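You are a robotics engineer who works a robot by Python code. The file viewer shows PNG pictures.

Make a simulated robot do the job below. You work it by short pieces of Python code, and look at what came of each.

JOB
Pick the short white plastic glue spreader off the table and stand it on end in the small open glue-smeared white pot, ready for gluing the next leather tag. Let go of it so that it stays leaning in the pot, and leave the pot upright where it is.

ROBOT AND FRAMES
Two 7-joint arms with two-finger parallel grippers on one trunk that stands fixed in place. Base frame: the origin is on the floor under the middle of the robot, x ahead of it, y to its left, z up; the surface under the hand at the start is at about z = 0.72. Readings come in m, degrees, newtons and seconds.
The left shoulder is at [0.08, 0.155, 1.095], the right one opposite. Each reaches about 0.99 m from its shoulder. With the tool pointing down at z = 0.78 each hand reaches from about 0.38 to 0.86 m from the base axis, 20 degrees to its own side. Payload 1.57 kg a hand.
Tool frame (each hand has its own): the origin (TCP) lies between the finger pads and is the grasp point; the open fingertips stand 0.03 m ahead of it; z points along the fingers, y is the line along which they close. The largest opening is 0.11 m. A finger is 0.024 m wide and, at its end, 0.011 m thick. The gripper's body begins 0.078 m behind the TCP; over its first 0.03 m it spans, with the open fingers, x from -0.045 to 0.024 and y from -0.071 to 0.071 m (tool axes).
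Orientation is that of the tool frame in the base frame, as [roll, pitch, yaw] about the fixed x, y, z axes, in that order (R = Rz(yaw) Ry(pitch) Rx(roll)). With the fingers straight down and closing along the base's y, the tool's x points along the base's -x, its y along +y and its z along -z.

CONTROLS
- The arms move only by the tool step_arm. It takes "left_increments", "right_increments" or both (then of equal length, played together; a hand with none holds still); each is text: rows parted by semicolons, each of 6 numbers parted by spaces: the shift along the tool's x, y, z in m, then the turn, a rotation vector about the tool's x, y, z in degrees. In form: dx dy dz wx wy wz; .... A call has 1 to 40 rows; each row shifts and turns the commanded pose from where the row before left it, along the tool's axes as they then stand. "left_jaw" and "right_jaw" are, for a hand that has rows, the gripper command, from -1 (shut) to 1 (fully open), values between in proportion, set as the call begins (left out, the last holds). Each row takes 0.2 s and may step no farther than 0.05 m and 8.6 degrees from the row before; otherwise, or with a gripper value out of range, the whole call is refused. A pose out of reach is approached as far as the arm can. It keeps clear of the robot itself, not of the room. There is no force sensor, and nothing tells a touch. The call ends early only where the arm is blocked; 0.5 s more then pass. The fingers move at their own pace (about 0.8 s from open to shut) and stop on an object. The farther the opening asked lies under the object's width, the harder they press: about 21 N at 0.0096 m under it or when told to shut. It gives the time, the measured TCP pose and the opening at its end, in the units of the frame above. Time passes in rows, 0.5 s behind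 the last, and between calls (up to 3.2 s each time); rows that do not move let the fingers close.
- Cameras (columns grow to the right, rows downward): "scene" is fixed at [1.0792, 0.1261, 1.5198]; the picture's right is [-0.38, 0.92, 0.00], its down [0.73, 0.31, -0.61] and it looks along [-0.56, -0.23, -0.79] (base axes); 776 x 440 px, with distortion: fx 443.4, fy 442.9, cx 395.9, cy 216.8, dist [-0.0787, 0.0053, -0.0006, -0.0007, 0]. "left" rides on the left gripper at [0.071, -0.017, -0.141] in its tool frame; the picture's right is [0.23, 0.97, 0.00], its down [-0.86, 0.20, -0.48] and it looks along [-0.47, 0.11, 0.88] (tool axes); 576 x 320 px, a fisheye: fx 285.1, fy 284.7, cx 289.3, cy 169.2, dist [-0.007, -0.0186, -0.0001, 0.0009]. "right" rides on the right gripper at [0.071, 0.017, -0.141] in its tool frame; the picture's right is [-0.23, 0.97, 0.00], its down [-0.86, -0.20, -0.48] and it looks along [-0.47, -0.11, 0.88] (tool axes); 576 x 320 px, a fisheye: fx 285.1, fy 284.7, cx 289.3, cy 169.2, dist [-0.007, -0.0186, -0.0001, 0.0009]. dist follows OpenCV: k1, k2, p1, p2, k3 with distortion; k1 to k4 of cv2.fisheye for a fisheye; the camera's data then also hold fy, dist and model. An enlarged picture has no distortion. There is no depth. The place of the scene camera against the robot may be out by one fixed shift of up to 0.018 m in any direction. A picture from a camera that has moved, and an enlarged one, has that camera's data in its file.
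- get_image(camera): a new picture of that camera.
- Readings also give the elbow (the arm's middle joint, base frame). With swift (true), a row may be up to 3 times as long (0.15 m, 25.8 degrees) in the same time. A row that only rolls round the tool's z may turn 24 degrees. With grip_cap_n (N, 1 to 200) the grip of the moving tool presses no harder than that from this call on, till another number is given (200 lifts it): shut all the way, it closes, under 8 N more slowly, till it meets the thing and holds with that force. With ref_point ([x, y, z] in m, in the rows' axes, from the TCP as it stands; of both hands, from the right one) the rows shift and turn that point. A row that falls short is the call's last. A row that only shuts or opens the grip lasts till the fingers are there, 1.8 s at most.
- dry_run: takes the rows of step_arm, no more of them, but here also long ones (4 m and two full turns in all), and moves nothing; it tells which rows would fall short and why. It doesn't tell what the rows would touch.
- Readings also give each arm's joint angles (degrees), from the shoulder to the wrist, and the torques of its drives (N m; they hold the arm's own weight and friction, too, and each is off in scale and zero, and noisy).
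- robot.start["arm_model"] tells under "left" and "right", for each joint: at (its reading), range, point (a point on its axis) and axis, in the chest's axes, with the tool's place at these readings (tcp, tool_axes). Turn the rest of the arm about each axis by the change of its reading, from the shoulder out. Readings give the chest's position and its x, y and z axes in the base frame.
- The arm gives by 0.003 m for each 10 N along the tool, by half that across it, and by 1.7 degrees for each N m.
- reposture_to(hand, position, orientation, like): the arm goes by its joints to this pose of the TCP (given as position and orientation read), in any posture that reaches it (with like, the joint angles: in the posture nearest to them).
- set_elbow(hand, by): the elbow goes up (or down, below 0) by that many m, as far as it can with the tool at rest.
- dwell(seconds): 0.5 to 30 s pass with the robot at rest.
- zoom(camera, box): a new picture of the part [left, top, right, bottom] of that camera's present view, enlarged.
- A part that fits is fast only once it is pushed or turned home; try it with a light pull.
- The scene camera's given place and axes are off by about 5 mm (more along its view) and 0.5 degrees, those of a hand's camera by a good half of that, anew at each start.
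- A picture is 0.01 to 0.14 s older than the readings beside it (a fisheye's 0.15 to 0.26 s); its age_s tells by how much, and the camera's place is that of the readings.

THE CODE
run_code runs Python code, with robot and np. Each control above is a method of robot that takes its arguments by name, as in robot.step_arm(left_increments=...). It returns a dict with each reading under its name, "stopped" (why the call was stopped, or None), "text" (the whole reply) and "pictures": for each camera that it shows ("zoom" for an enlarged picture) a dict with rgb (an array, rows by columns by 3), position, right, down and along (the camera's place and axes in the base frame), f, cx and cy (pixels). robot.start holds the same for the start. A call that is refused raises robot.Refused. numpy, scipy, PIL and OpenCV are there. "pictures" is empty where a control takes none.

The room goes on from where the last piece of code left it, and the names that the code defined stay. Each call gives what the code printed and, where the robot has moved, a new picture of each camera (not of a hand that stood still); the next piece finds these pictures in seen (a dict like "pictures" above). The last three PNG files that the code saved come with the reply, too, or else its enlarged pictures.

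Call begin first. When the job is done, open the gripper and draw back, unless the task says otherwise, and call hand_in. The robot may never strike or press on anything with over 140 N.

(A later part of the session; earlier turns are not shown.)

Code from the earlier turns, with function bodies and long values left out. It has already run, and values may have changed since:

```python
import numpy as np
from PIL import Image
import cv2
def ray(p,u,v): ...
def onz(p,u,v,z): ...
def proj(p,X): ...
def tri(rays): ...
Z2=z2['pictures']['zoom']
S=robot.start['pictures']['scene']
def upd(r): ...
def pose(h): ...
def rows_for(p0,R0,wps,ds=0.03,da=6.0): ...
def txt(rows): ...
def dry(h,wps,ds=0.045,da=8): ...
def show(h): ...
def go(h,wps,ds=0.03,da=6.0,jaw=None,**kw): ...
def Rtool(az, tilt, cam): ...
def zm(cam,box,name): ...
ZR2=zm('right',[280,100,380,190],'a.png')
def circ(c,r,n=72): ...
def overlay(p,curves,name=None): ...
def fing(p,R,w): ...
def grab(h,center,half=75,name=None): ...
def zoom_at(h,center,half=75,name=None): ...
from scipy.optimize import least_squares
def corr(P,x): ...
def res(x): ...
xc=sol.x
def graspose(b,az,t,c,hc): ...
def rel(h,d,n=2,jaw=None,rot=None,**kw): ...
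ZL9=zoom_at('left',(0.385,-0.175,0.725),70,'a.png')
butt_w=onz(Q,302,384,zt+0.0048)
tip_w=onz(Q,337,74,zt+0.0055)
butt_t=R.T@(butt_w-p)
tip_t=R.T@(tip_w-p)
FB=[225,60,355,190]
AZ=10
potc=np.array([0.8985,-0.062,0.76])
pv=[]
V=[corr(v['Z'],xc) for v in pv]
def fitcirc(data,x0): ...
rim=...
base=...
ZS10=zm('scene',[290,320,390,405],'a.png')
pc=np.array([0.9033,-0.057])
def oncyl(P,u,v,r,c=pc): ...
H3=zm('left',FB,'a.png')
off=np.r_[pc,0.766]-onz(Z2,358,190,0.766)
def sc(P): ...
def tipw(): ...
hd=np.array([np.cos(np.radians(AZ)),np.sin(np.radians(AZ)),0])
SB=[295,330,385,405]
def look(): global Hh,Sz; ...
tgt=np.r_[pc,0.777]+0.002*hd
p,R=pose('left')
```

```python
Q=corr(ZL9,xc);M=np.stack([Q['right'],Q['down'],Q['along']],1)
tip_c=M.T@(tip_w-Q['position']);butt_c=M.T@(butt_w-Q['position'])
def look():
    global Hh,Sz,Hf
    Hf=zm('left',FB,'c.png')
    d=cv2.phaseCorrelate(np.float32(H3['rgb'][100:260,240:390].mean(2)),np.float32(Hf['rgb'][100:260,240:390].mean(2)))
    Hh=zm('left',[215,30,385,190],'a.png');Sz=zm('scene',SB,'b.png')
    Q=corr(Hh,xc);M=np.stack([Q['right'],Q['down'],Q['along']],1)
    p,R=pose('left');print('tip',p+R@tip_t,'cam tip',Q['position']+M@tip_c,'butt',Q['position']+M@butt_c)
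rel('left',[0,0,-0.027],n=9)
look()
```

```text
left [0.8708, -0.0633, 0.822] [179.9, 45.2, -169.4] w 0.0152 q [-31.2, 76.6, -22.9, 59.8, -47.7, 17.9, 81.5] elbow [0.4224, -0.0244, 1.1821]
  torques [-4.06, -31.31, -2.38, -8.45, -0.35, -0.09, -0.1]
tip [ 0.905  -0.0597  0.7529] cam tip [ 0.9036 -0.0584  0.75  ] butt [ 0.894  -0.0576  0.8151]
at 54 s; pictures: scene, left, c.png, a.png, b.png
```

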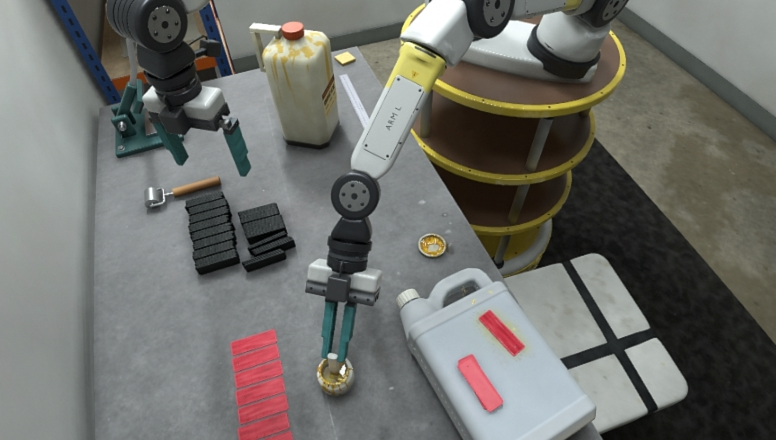

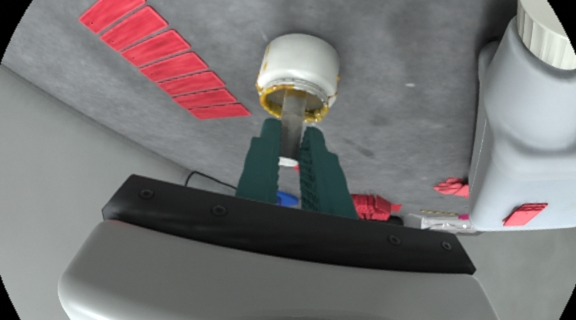

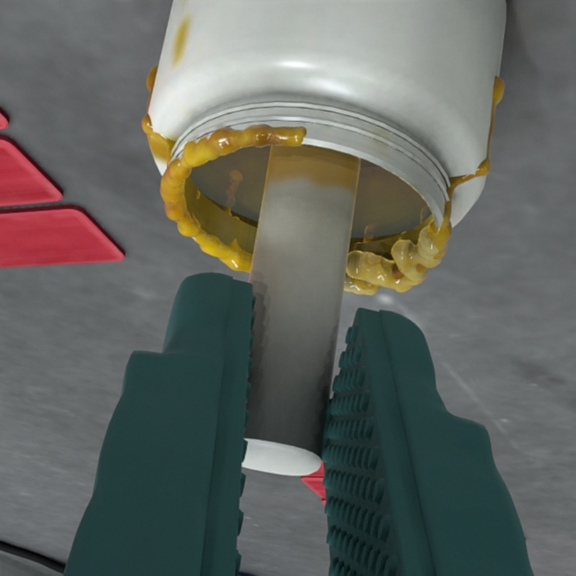

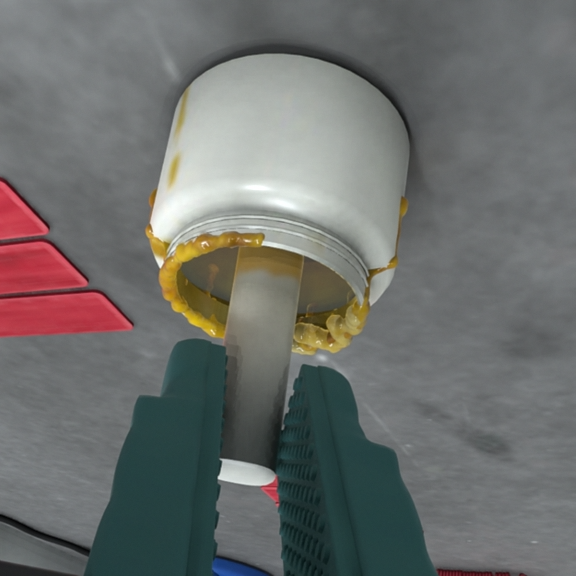

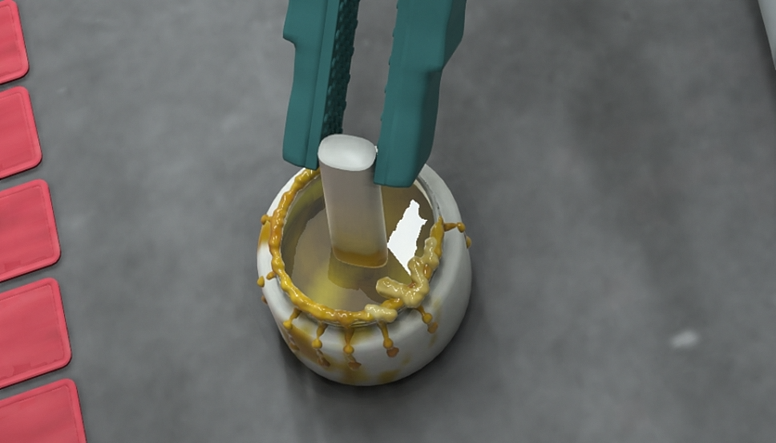

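```python
Href=Hf;Sref=Sz
def shift(a,b,box):
    x0,y0,x1,y1=box
    T=np.float32(a['rgb'][y0:y1,x0:x1].mean(2));m=25
    I=np.float32(b['rgb'][max(0,y0-m):y1+m,max(0,x0-m):x1+m].mean(2))
    c=cv2.matchTemplate(I,T,cv2.TM_CCOEFF_NORMED);j,i=np.unravel_index(c.argmax(),c.shape)
    return int(i-min(m,x0)),int(j-min(m,y0)),round(float(c.max()),2)
def probe(dz):
    rel('left',[0,0,-dz],n=2);look()
    a=shift(Href,Hf,(255,425,315,472));b_=shift(Sref,Sz,(290,320,460,390))
    print('butt shift in hand',a,'pot shift',b_)
    return max(abs(a[0]),abs(a[1]),abs(b_[0]),abs(b_[1]))
for i in range(3):
    if probe(0.003)>1:break
```

```text
left [0.8719, -0.063, 0.8183] [179.9, 45.2, -169.4] w 0.0152 q [-31.3, 76.9, -23.1, 59.7, -47.7, 17.7, 81.7] elbow [0.4201, -0.0223, 1.1824]
  torques [-4.02, -31.37, -2.42, -8.28, -0.3, -0.11, -0.11]
tip [ 0.9061 -0.0594  0.7492] cam tip [ 0.9028 -0.0582  0.7465] butt [ 0.8933 -0.0575  0.8116]
butt shift in hand (0, 0, 1.0) pot shift (0, 0, 1.0)
left [0.8723, -0.0618, 0.8153] [179.9, 45.2, -169.4] w 0.0152 q [-31.2, 77.2, -23.3, 59.6, -47.7, 17.5, 81.9] elbow [0.4233, -0.0225, 1.1784]
  torques [-3.97, -31.62, -2.44, -8.3, -0.32, -0.08, -0.13]
tip [ 0.9065 -0.0582  0.7462] cam tip [ 0.9025 -0.0554  0.7437] butt [ 0.8929 -0.0547  0.8088]
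butt shift in hand (1, 2, 1.0) pot shift (0, 0, 1.0)
at 57 s; pictures: scene, left, c.png, a.png, b.png
```

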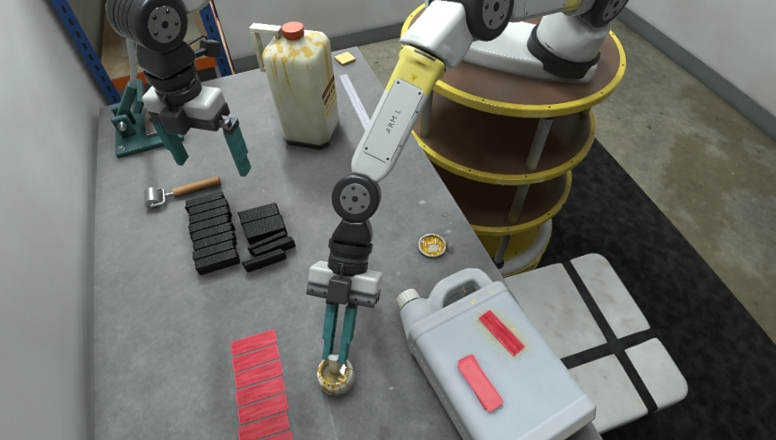

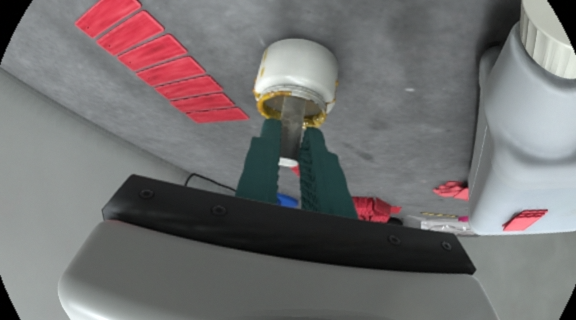

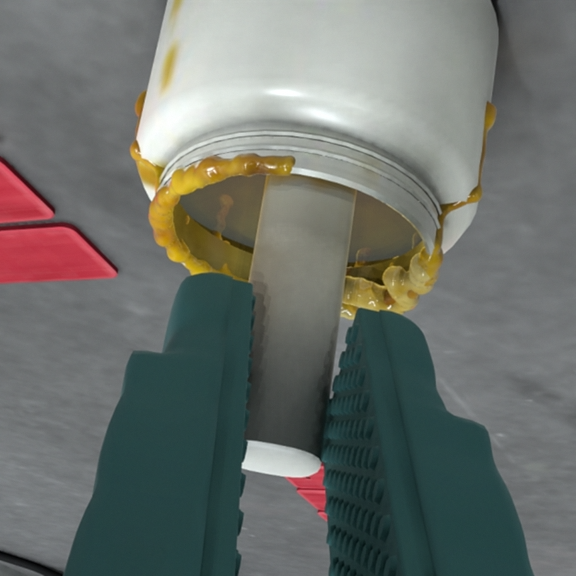

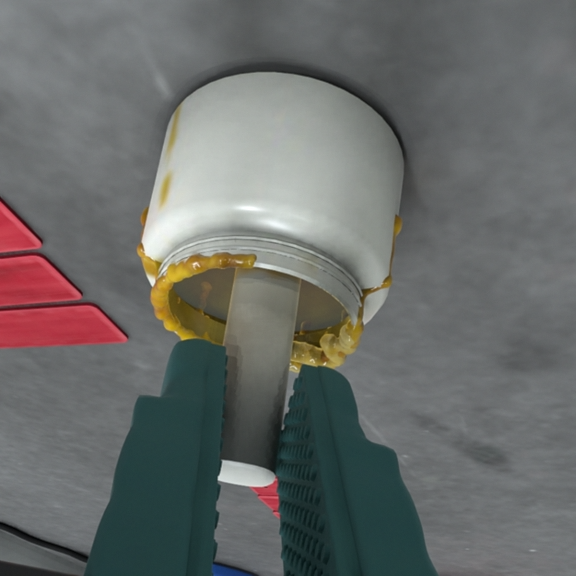

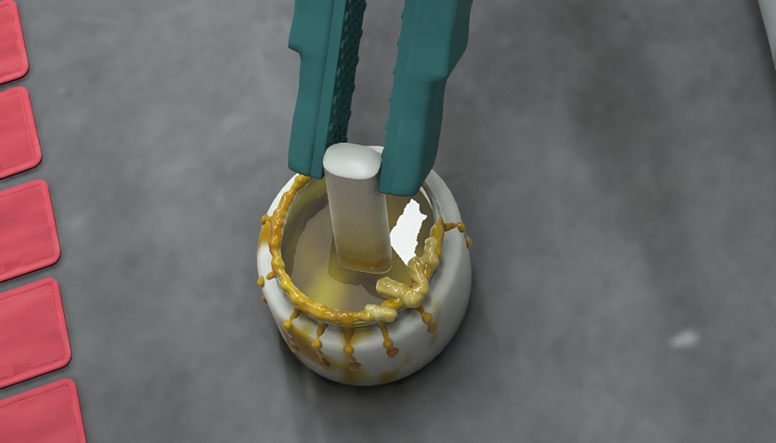

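```python
Hprev=Hf;Sprev=Sz
probe(0.0015)
A=np.concatenate([Href['rgb'][150:500,200:400],Hprev['rgb'][150:500,200:400],Hf['rgb'][150:500,200:400]],1)
Image.fromarray(A).resize((1200,700)).save('c.png')
B=np.concatenate([Sref['rgb'][120:340,260:460],Sprev['rgb'][120:340,260:460],Sz['rgb'][120:340,260:460]],1)
Image.fromarray(B).resize((1200,440)).save('b.png')
```

```text
left [0.8723, -0.0623, 0.8133] [179.9, 45.2, -169.4] w 0.0152 q [-31.2, 77.5, -23.4, 59.4, -47.7, 17.4, 82.0] elbow [0.4225, -0.0248, 1.1718]
  torques [-4.18, -31.62, -2.26, -8.55, -0.31, -0.07, -0.06]
tip [ 0.9065 -0.0587  0.7442] cam tip [ 0.9031 -0.0559  0.7415] butt [ 0.8936 -0.0551  0.8066]
butt shift in hand (1, 3, 1.0) pot shift (0, 0, 1.0)
at 58 s; pictures: scene, a.png, c.png, b.png
```

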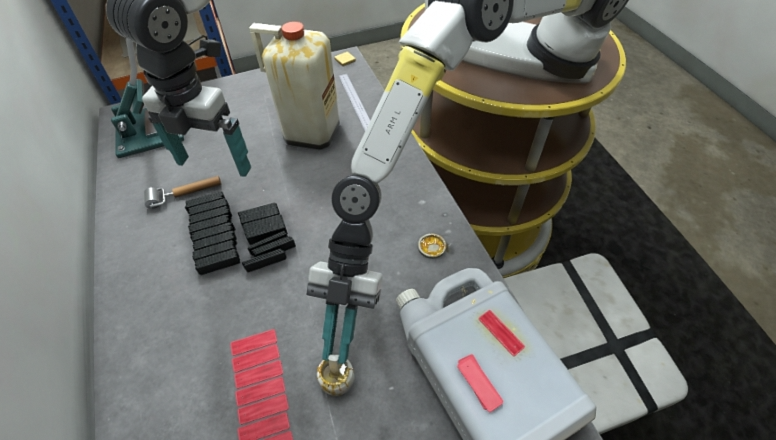

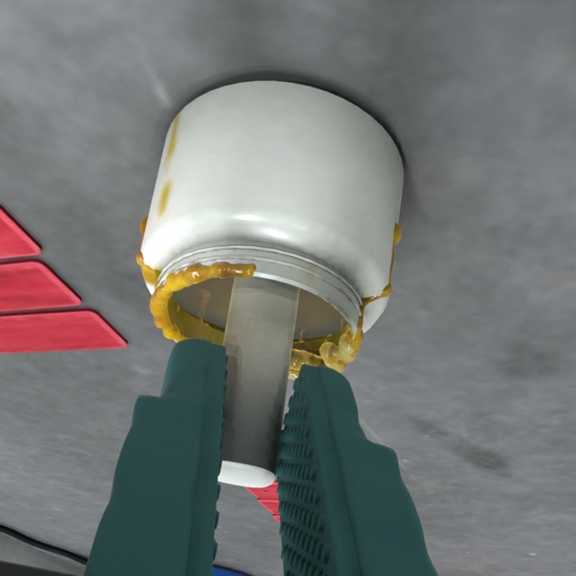

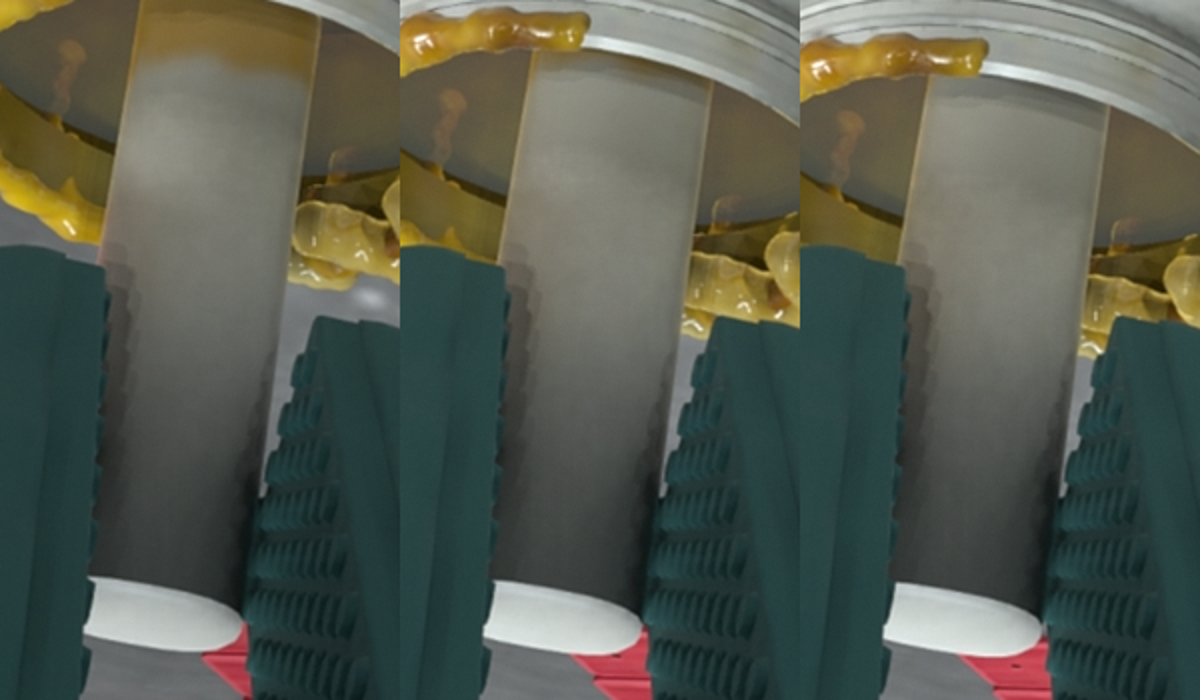

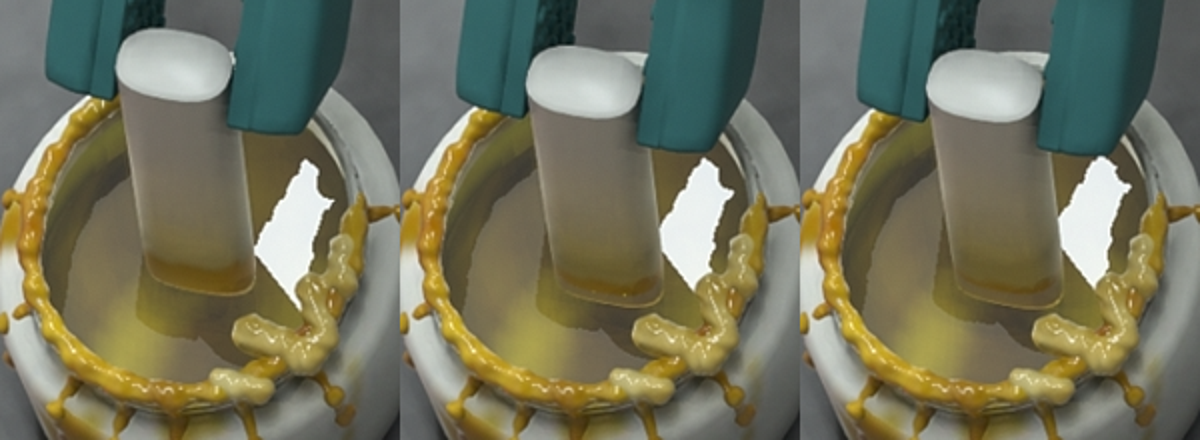

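```python
hs=[Hf];ss=[Sz]
for i in range(2):
    m=probe(0.0025);hs.append(Hf);ss.append(Sz)
    if m>7:break
def strip():
    A=np.concatenate([h['rgb'][150:500,200:400] for h in hs],1)
    Image.fromarray(A).resize((A.shape[1]*2,700)).save('c.png')
    B=np.concatenate([s_['rgb'][120:340,260:460] for s_ in ss],1)
    Image.fromarray(B).resize((B.shape[1]*2,440)).save('b.png')
strip()
```

```text
left [0.8703, -0.0611, 0.8115] [179.9, 45.2, -169.4] w 0.0152 q [-31.4, 77.8, -23.7, 59.4, -47.7, 17.2, 82.3] elbow [0.4215, -0.0281, 1.1717]
  torques [-4.11, -31.63, -2.47, -8.54, -0.36, -0.11, -0.07]
tip [ 0.9045 -0.0575  0.7424] cam tip [ 0.9011 -0.0577  0.7383] butt [ 0.8915 -0.0569  0.8034]
butt shift in hand (-2, 4, 1.0) pot shift (0, 0, 1.0)
left [0.8699, -0.0628, 0.8091] [179.9, 45.2, -169.4] w 0.0152 q [-31.4, 78.0, -23.8, 59.3, -47.6, 17.1, 82.5] elbow [0.4206, -0.0247, 1.1734]
  torques [-4.17, -31.11, -2.22, -8.36, -0.29, -0.08, -0.11]
tip [ 0.9041 -0.0592  0.74  ] cam tip [ 0.902  -0.0569  0.7375] butt [ 0.8924 -0.0561  0.8026]
butt shift in hand (-2, 4, 1.0) pot shift (0, 0, 1.0)
at 60 s; pictures: scene, left, a.png, c.png, b.png
```

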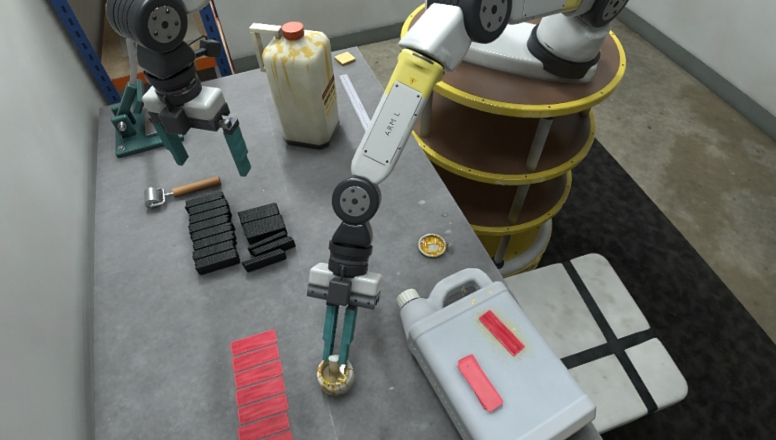

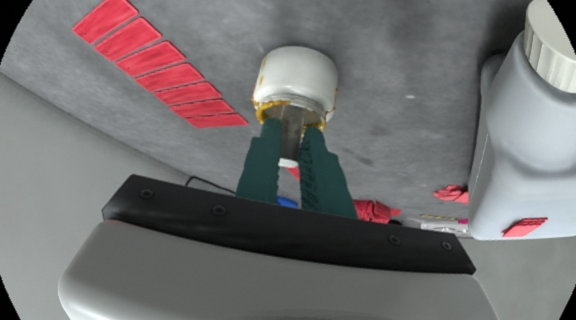

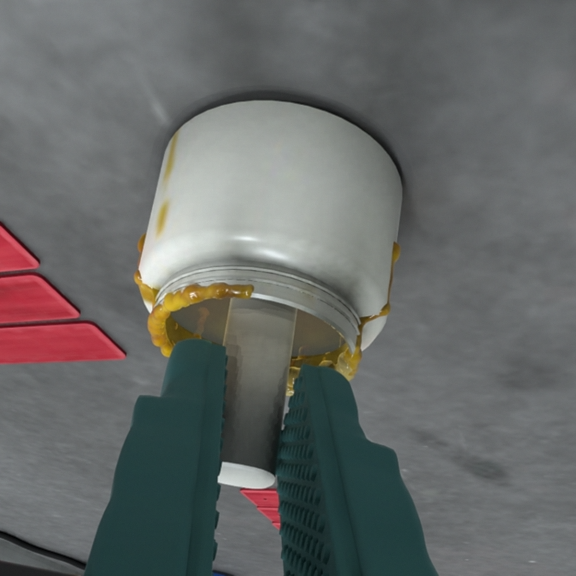

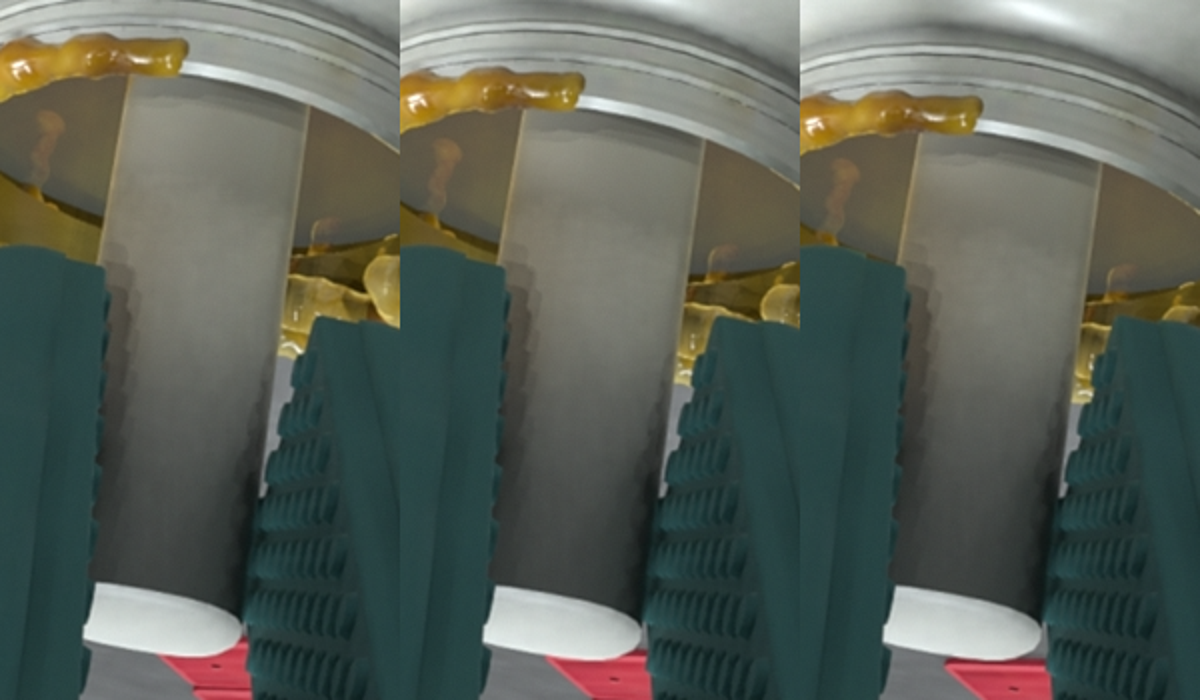

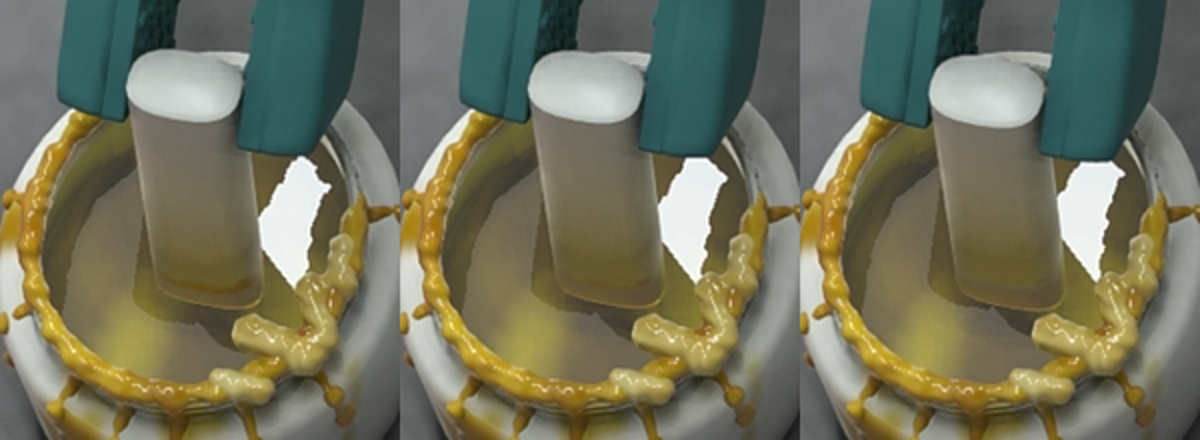

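```python
hs=[Hf];ss=[Sz]
for i in range(2):
    m=probe(0.0025);hs.append(Hf);ss.append(Sz)
    if m>7:break
strip()
```

```text
left [0.8716, -0.0631, 0.8063] [179.9, 45.2, -169.4] w 0.0152 q [-31.4, 78.4, -23.8, 58.9, -47.6, 17.2, 82.6] elbow [0.4226, -0.0253, 1.167]
  torques [-3.99, -31.54, -2.08, -8.27, -0.29, -0.1, -0.11]
tip [ 0.9058 -0.0595  0.7372] cam tip [ 0.9028 -0.0588  0.7342] butt [ 0.8932 -0.0579  0.7993]
butt shift in hand (-2, 4, 1.0) pot shift (0, 0, 1.0)
left [0.8708, -0.063, 0.8034] [179.9, 45.2, -169.4] w 0.0152 q [-31.5, 78.7, -24.1, 58.9, -47.5, 16.9, 82.9] elbow [0.4206, -0.0257, 1.1654]
  torques [-4.17, -31.5, -2.29, -8.44, -0.33, -0.08, -0.1]
tip [ 0.905  -0.0594  0.7343] cam tip [ 0.9024 -0.0589  0.7307] butt [ 0.8927 -0.0581  0.7958]
butt shift in hand (-2, 4, 1.0) pot shift (0, 0, 1.0)
at 63 s; pictures: scene, left, a.png, c.png, b.png
```

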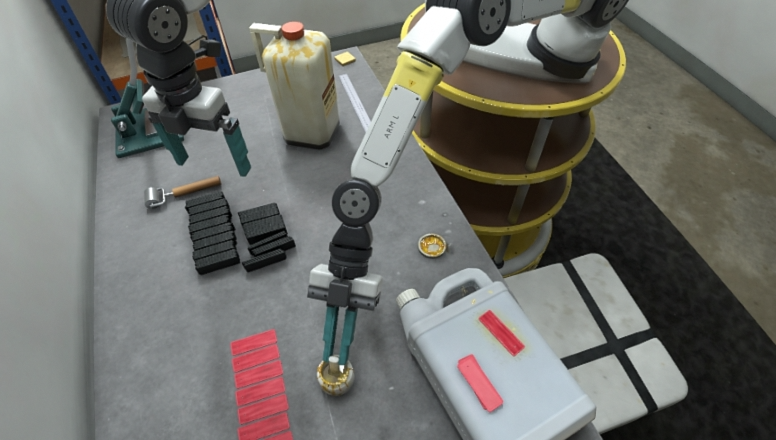

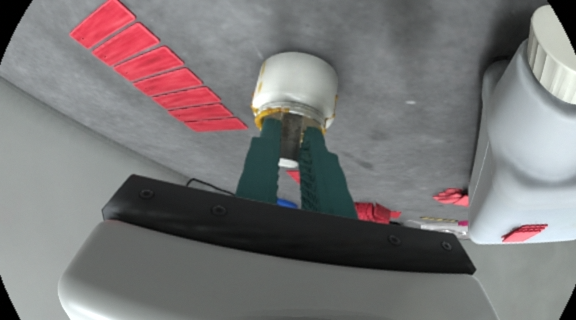

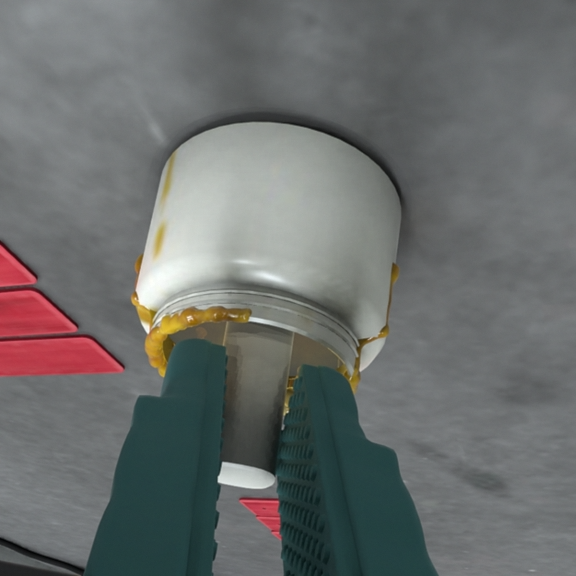

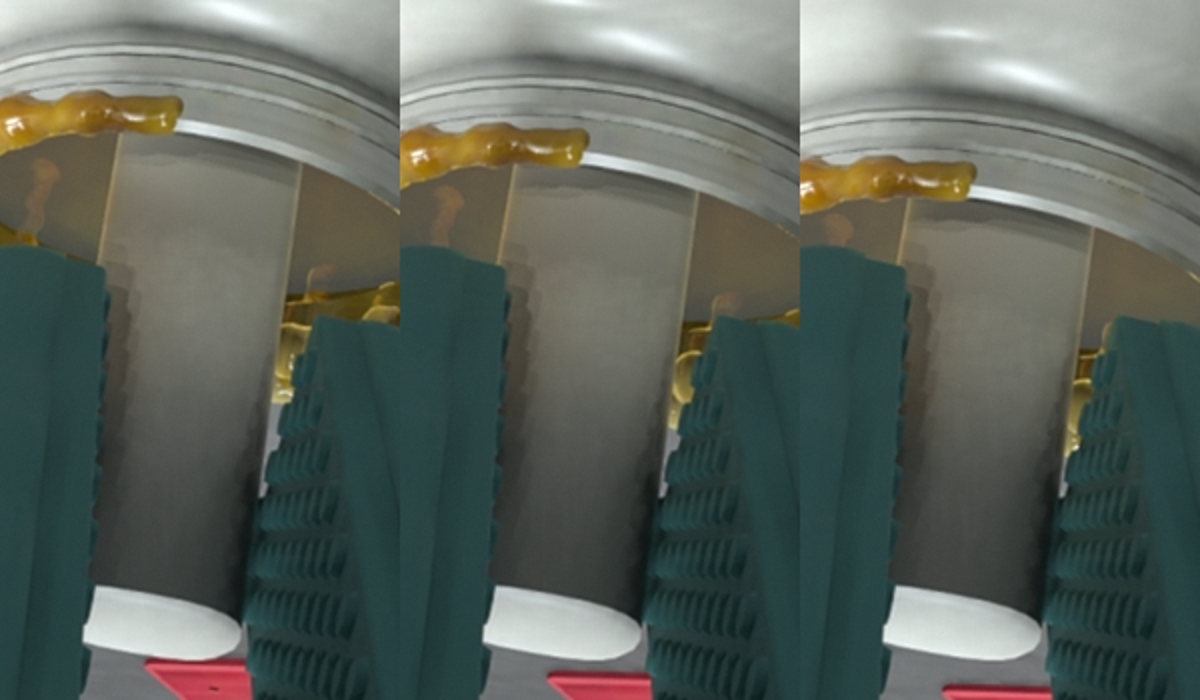

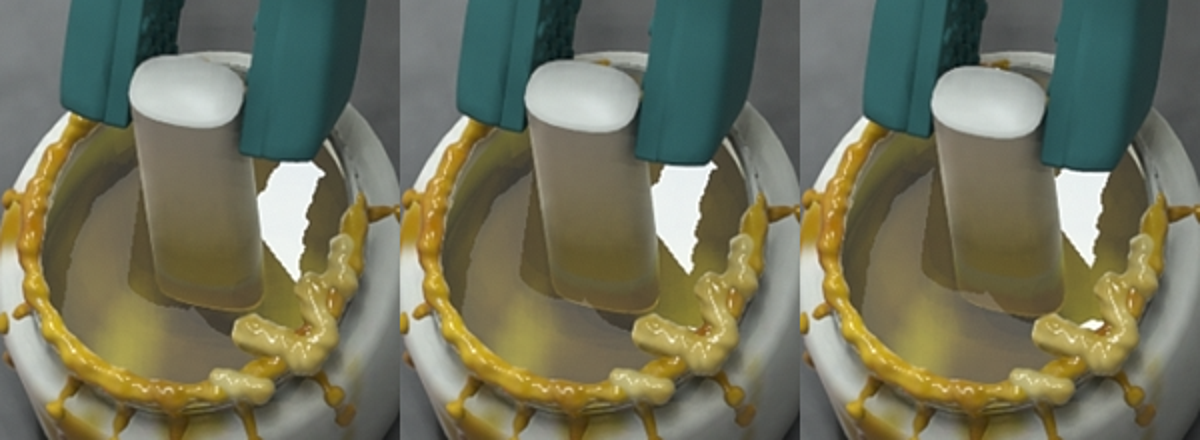

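```python
rel('left',-0.003*hd,n=2)
look();print(shift(Sref,Sz,(290,320,460,390)))
hs=[Hf];ss=[Sz]
r=upd(robot.step_arm(left_increments='0 0 0 0 0 0',left_jaw=-0.62))
upd(robot.dwell(seconds=1.5));show('left')
look();hs.append(Hf);ss.append(Sz);print(shift(Sref,Sz,(290,320,460,390)))
strip()
```

```text
left [0.8662, -0.0639, 0.8037] [179.9, 45.2, -169.4] w 0.0152 q [-32.1, 78.5, -24.8, 59.9, -47.6, 16.4, 83.7] elbow [0.421, -0.0312, 1.1688]
  torques [-3.72, -31.12, -2.51, -8.21, -0.28, -0.09, -0.13]
tip [ 0.9004 -0.0603  0.7346] cam tip [ 0.8995 -0.0586  0.7316] butt [ 0.8897 -0.0579  0.7967]
(0, 0, 1.0)
left [0.8661, -0.0641, 0.8041] [179.5, 45.1, -170.0] w 0.0207 q [-32.1, 78.4, -24.6, 59.9, -47.7, 16.4, 83.2] elbow [0.421, -0.0312, 1.1688]
tip [ 0.9002 -0.0604  0.7349] cam tip [ 0.8989 -0.0576  0.7311] butt [ 0.8894 -0.057   0.7962]
(0, 0, 1.0)
at 67 s; pictures: scene, left, a.png, c.png, b.png
```

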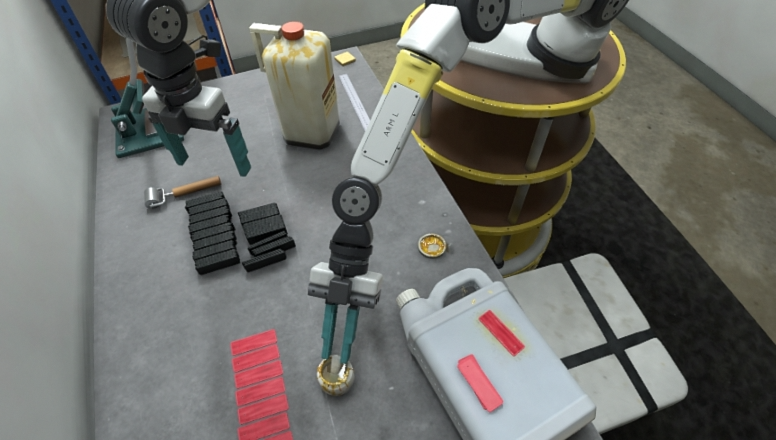

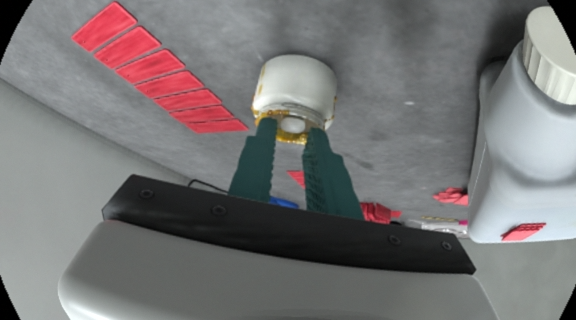

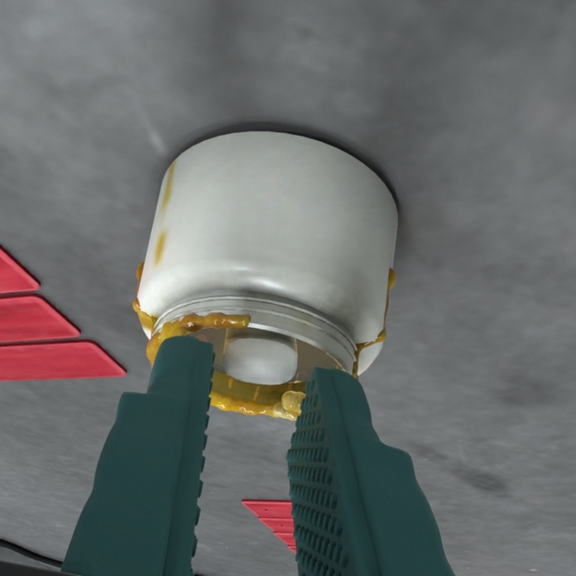

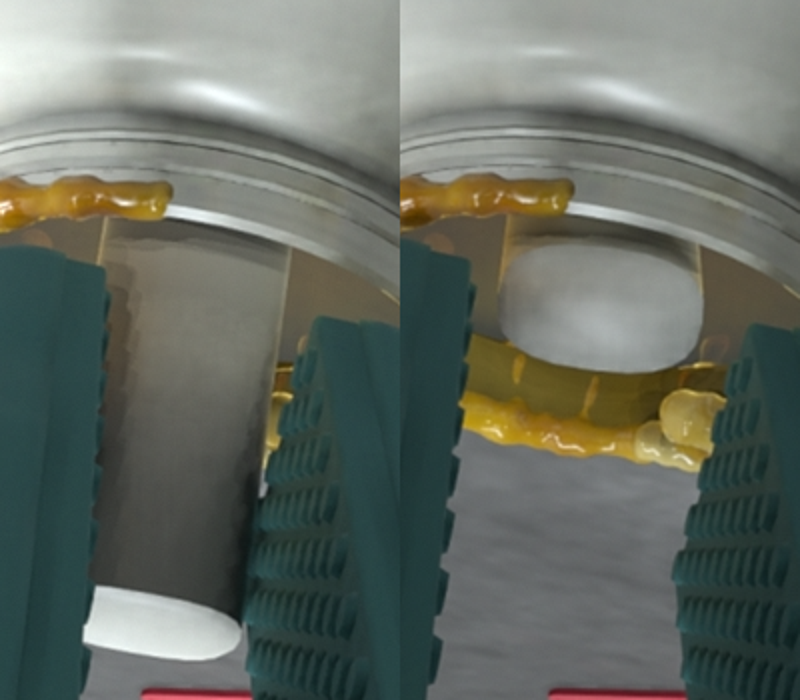

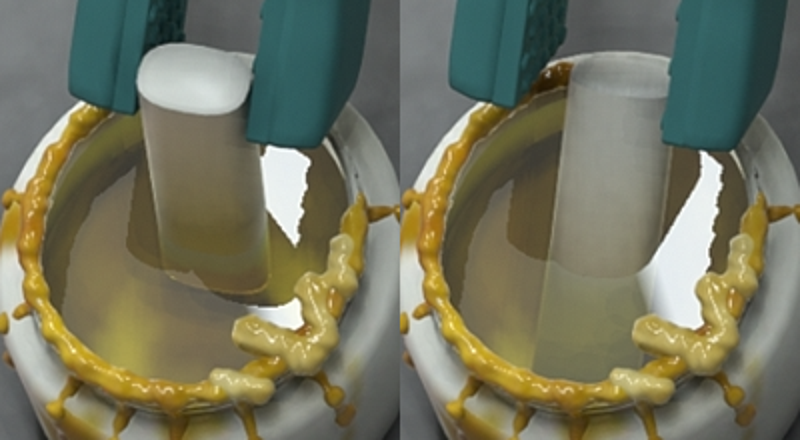

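```python
rel('left',np.array([0,0,0.012]),n=4)
rel('left',np.array([0,0,0.03])-0.03*hd,n=5)
F1=zoom_at('left',potc,55,'a.png');Sz=zm('scene',SB,'b.png')
```

```text
left [0.8655, -0.0626, 0.817] [179.6, 45.2, -169.9] w 0.0207 q [-32.2, 76.7, -24.3, 61.2, -47.6, 16.6, 82.4] elbow [0.4168, -0.0288, 1.1794]
  torques [-4.37, -30.51, -2.04, -8.57, -0.3, -0.09, -0.12]
left [0.8377, -0.067, 0.8459] [179.6, 45.2, -170.0] w 0.0207 q [-37.6, 71.6, -28.6, 70.8, -47.6, 13.6, 85.9] elbow [0.3933, -0.0467, 1.2198]
  torques [-3.97, -29.4, -2.79, -7.98, -0.25, -0.02, -0.1]
at 70 s; pictures: scene, left, a.png, b.png
```

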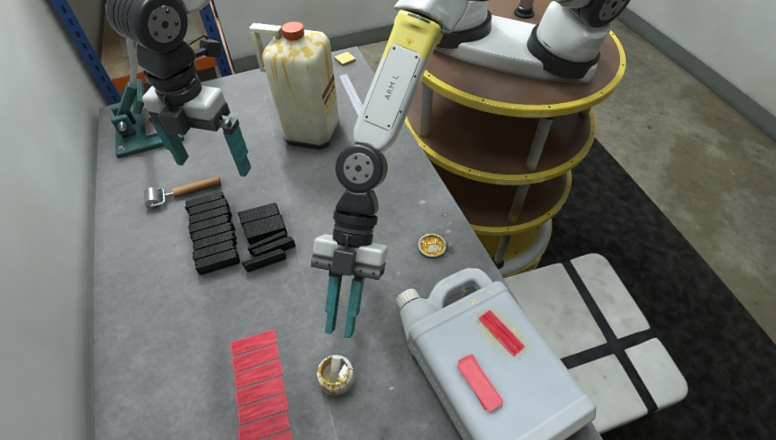

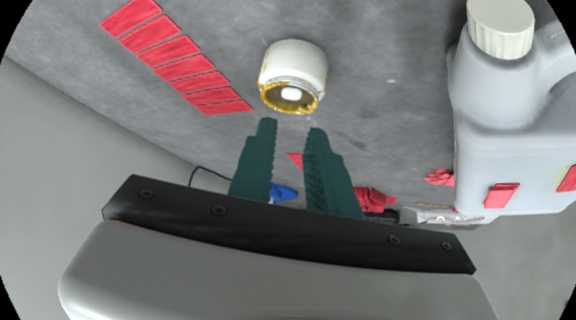

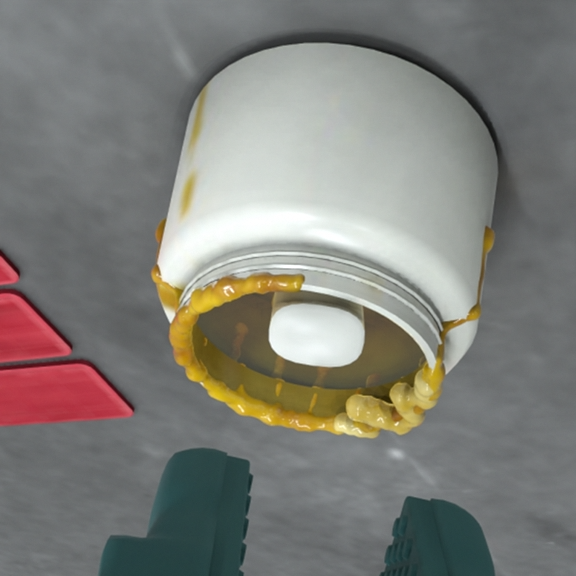

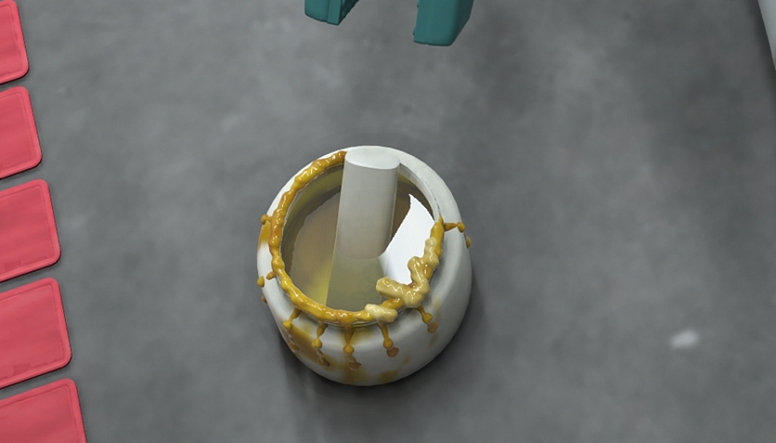

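```python
X,e=tri([ray(corr(F1,xc),317,335),ray(sc(Sz),372,158)]);print('butt',X,e,X[:2]-pc)
print(fitcirc([(corr(F1,xc),[(310,291),(360,303),(400,328),(428,360),(196,330),(215,306),(260,292)])],[0.903,-0.057,0.766,0.0212]))
w=[((0.74,-0.02,0.95),Rtool(0,20,-1)),((0.60,0.12,1.05),Rtool(0,0,-1))]
go('left',w,jaw=1,grip_cap_n=200)
w=[((0.80,-0.25,0.93),Rtool(50,30,-1)),((0.855,-0.15,0.835),Rtool(70,45,-1))]
dry('right',w)
```

```text
butt [ 0.8832 -0.0616  0.7747] [0.0004, 0.0004] [-0.0201 -0.0046]
(array([ 0.9019, -0.0565,  0.7682,  0.0218]), np.float64(0.9670479638322086))
left [0.598, 0.1188, 1.0508] [-179.9, 0.1, -179.9] w 0.11 q [6.6, 27.3, 19.4, 95.7, -20.4, 61.7, 21.2] elbow [0.2922, 0.2215, 1.4227]
 err [-0.002  -0.0012  0.0008] [-0.0999  0.1001  0.0999]
11 every row is in reach
at 74 s; pictures: scene, left
```

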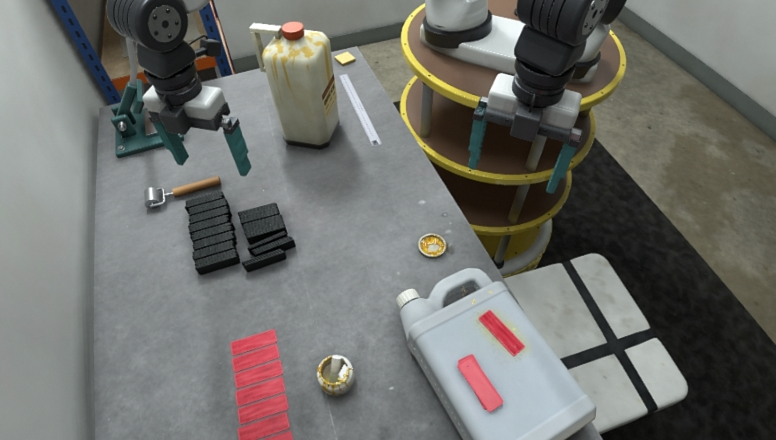

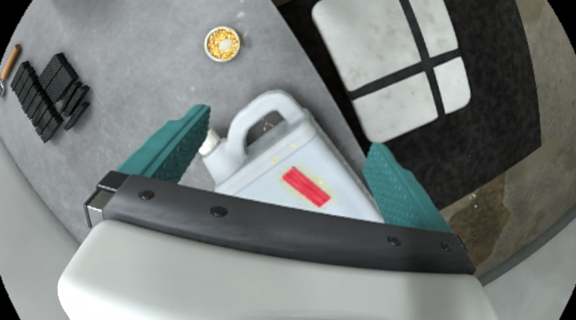

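```python
go('right',w,ds=0.025,da=5)
F2=grab('right',(0.8985,-0.062,0.765),50,'a.png')
Sz2=zm('scene',SB,'b.png')
```

```text
right [0.8541, -0.1486, 0.8321] [179.9, 45.0, -110.1] w 0.11 q [20.5, 86.7, 38.9, 24.0, -2.6, 66.7, -89.4] elbow [0.4564, -0.2702, 1.0673]
 err [-0.0009  0.0014 -0.0029] [ 0.0293  0.0001 -0.0707]
at 78 s; pictures: scene, right, a.png, b.png
```

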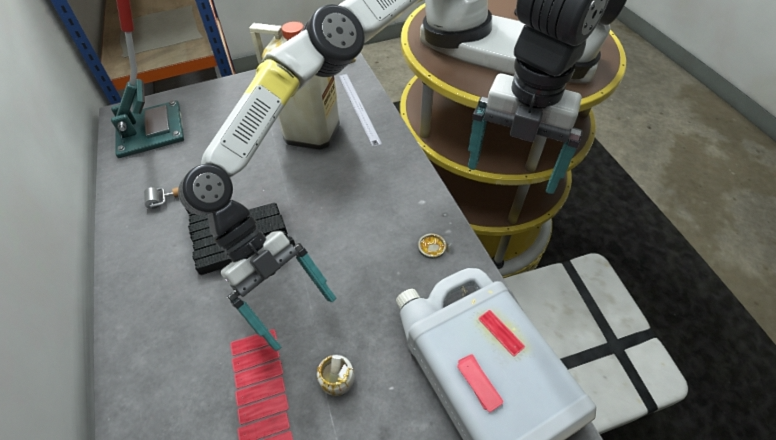

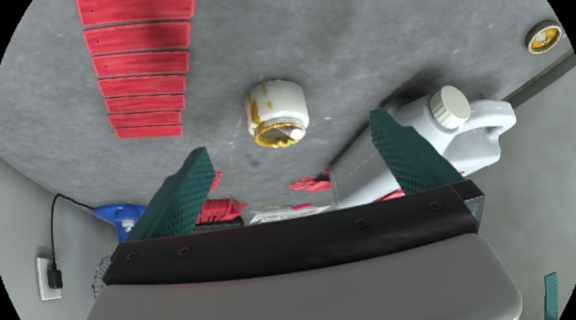

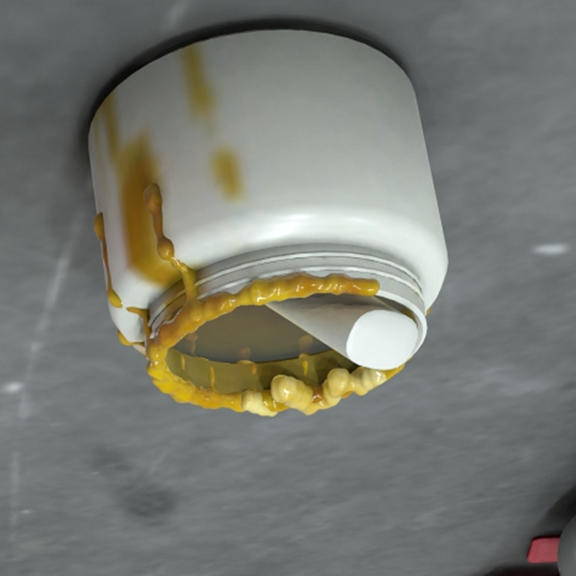

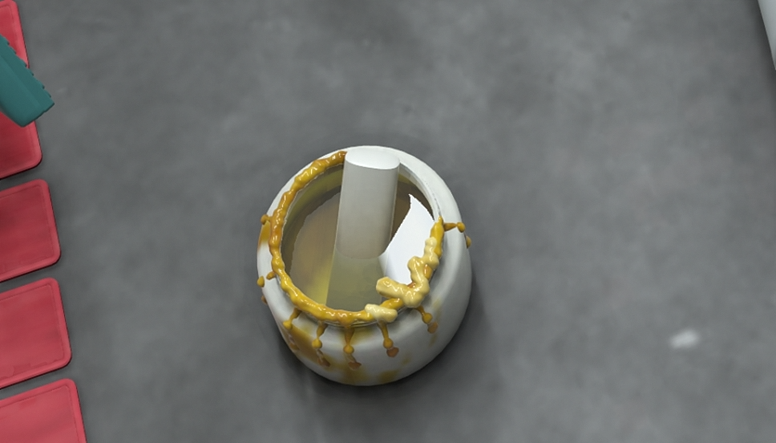

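```python
def pl(P,a,b):
    n=np.cross(ray(P,*a)[1],ray(P,*b)[1]);return n/np.linalg.norm(n)
n1=pl(F2['Z'],(346,356),(266,303));n2=pl(Sz2,(344,170),(329,295))+pl(Sz2,(399,170),(390,245))
d=np.cross(n1,n2);d/=np.linalg.norm(d);d*=np.sign(d[2]);print(d,'lean',np.degrees(np.arccos(d[2])),'tip',X-0.066*d,(X-0.066*d)[:2]-pc)
go('right',[((0.80,-0.25,0.93),Rtool(50,30,-1)),((0.70,-0.33,1.05),Rtool(10,0,-1))],ds=0.025,da=5)
upd(robot.dwell(seconds=3))
Sz3=zm('scene',SB,'b.png');print(shift(Sz2,Sz3,(335,140,405,200)),shift(Sref,Sz3,(290,320,460,390)))
Sf=robot.get_image(camera='scene')['pictures']['scene']
Image.fromarray(np.uint8(np.clip(np.abs(Sf['rgb'].astype(int)-S['rgb'].astype(int))*3,0,255))).save('c.png')
```

```text
[-0.6622 -0.1297  0.7381] lean 42.43353515141 tip [ 0.9269 -0.0531  0.726 ] [0.0236 0.0039]
right [0.6998, -0.3318, 1.0547] [179.9, 0.1, -169.9] w 0.11 q [16.8, 42.1, 6.8, 61.5, -13.8, 75.1, -18.5] elbow [0.359, -0.2758, 1.3451]
 err [-0.0002 -0.0018  0.0047] [0.1001 0.0999 0.1001]
(0, 0, 0.99) (0, 0, 1.0)
at 85 s; pictures: scene, right, b.png, c.png
```

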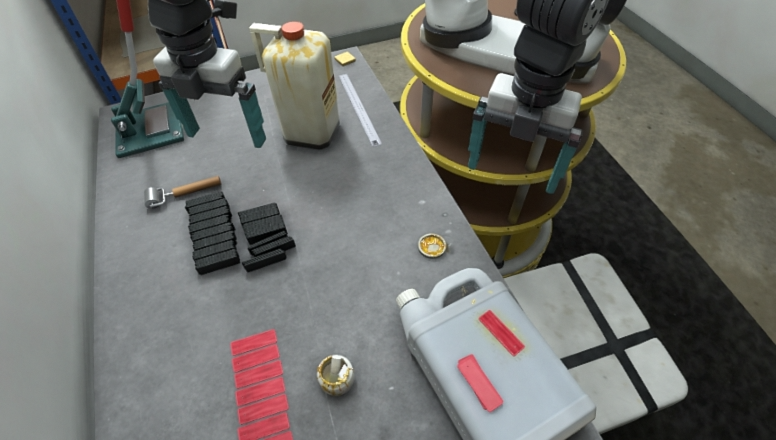

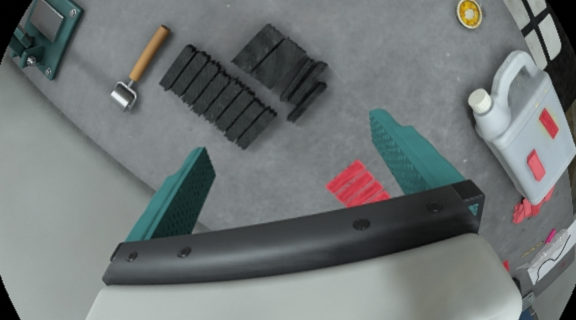

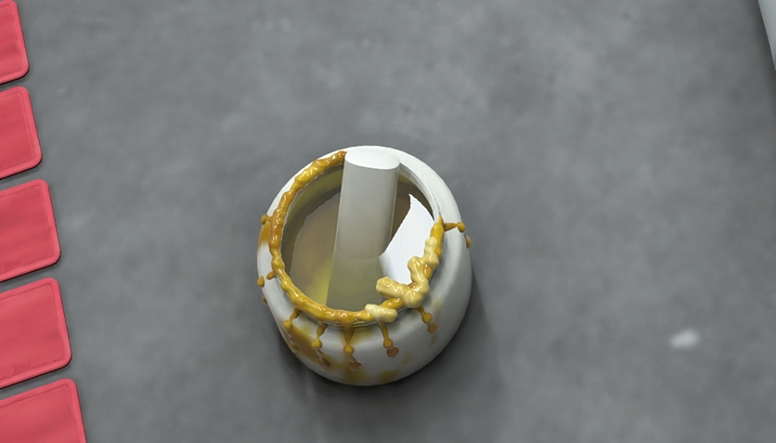

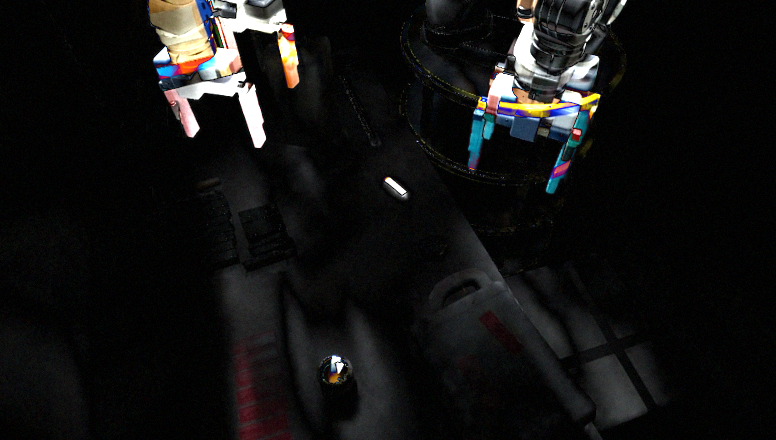

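Request:
hand_in()

```text
Handed in.
```

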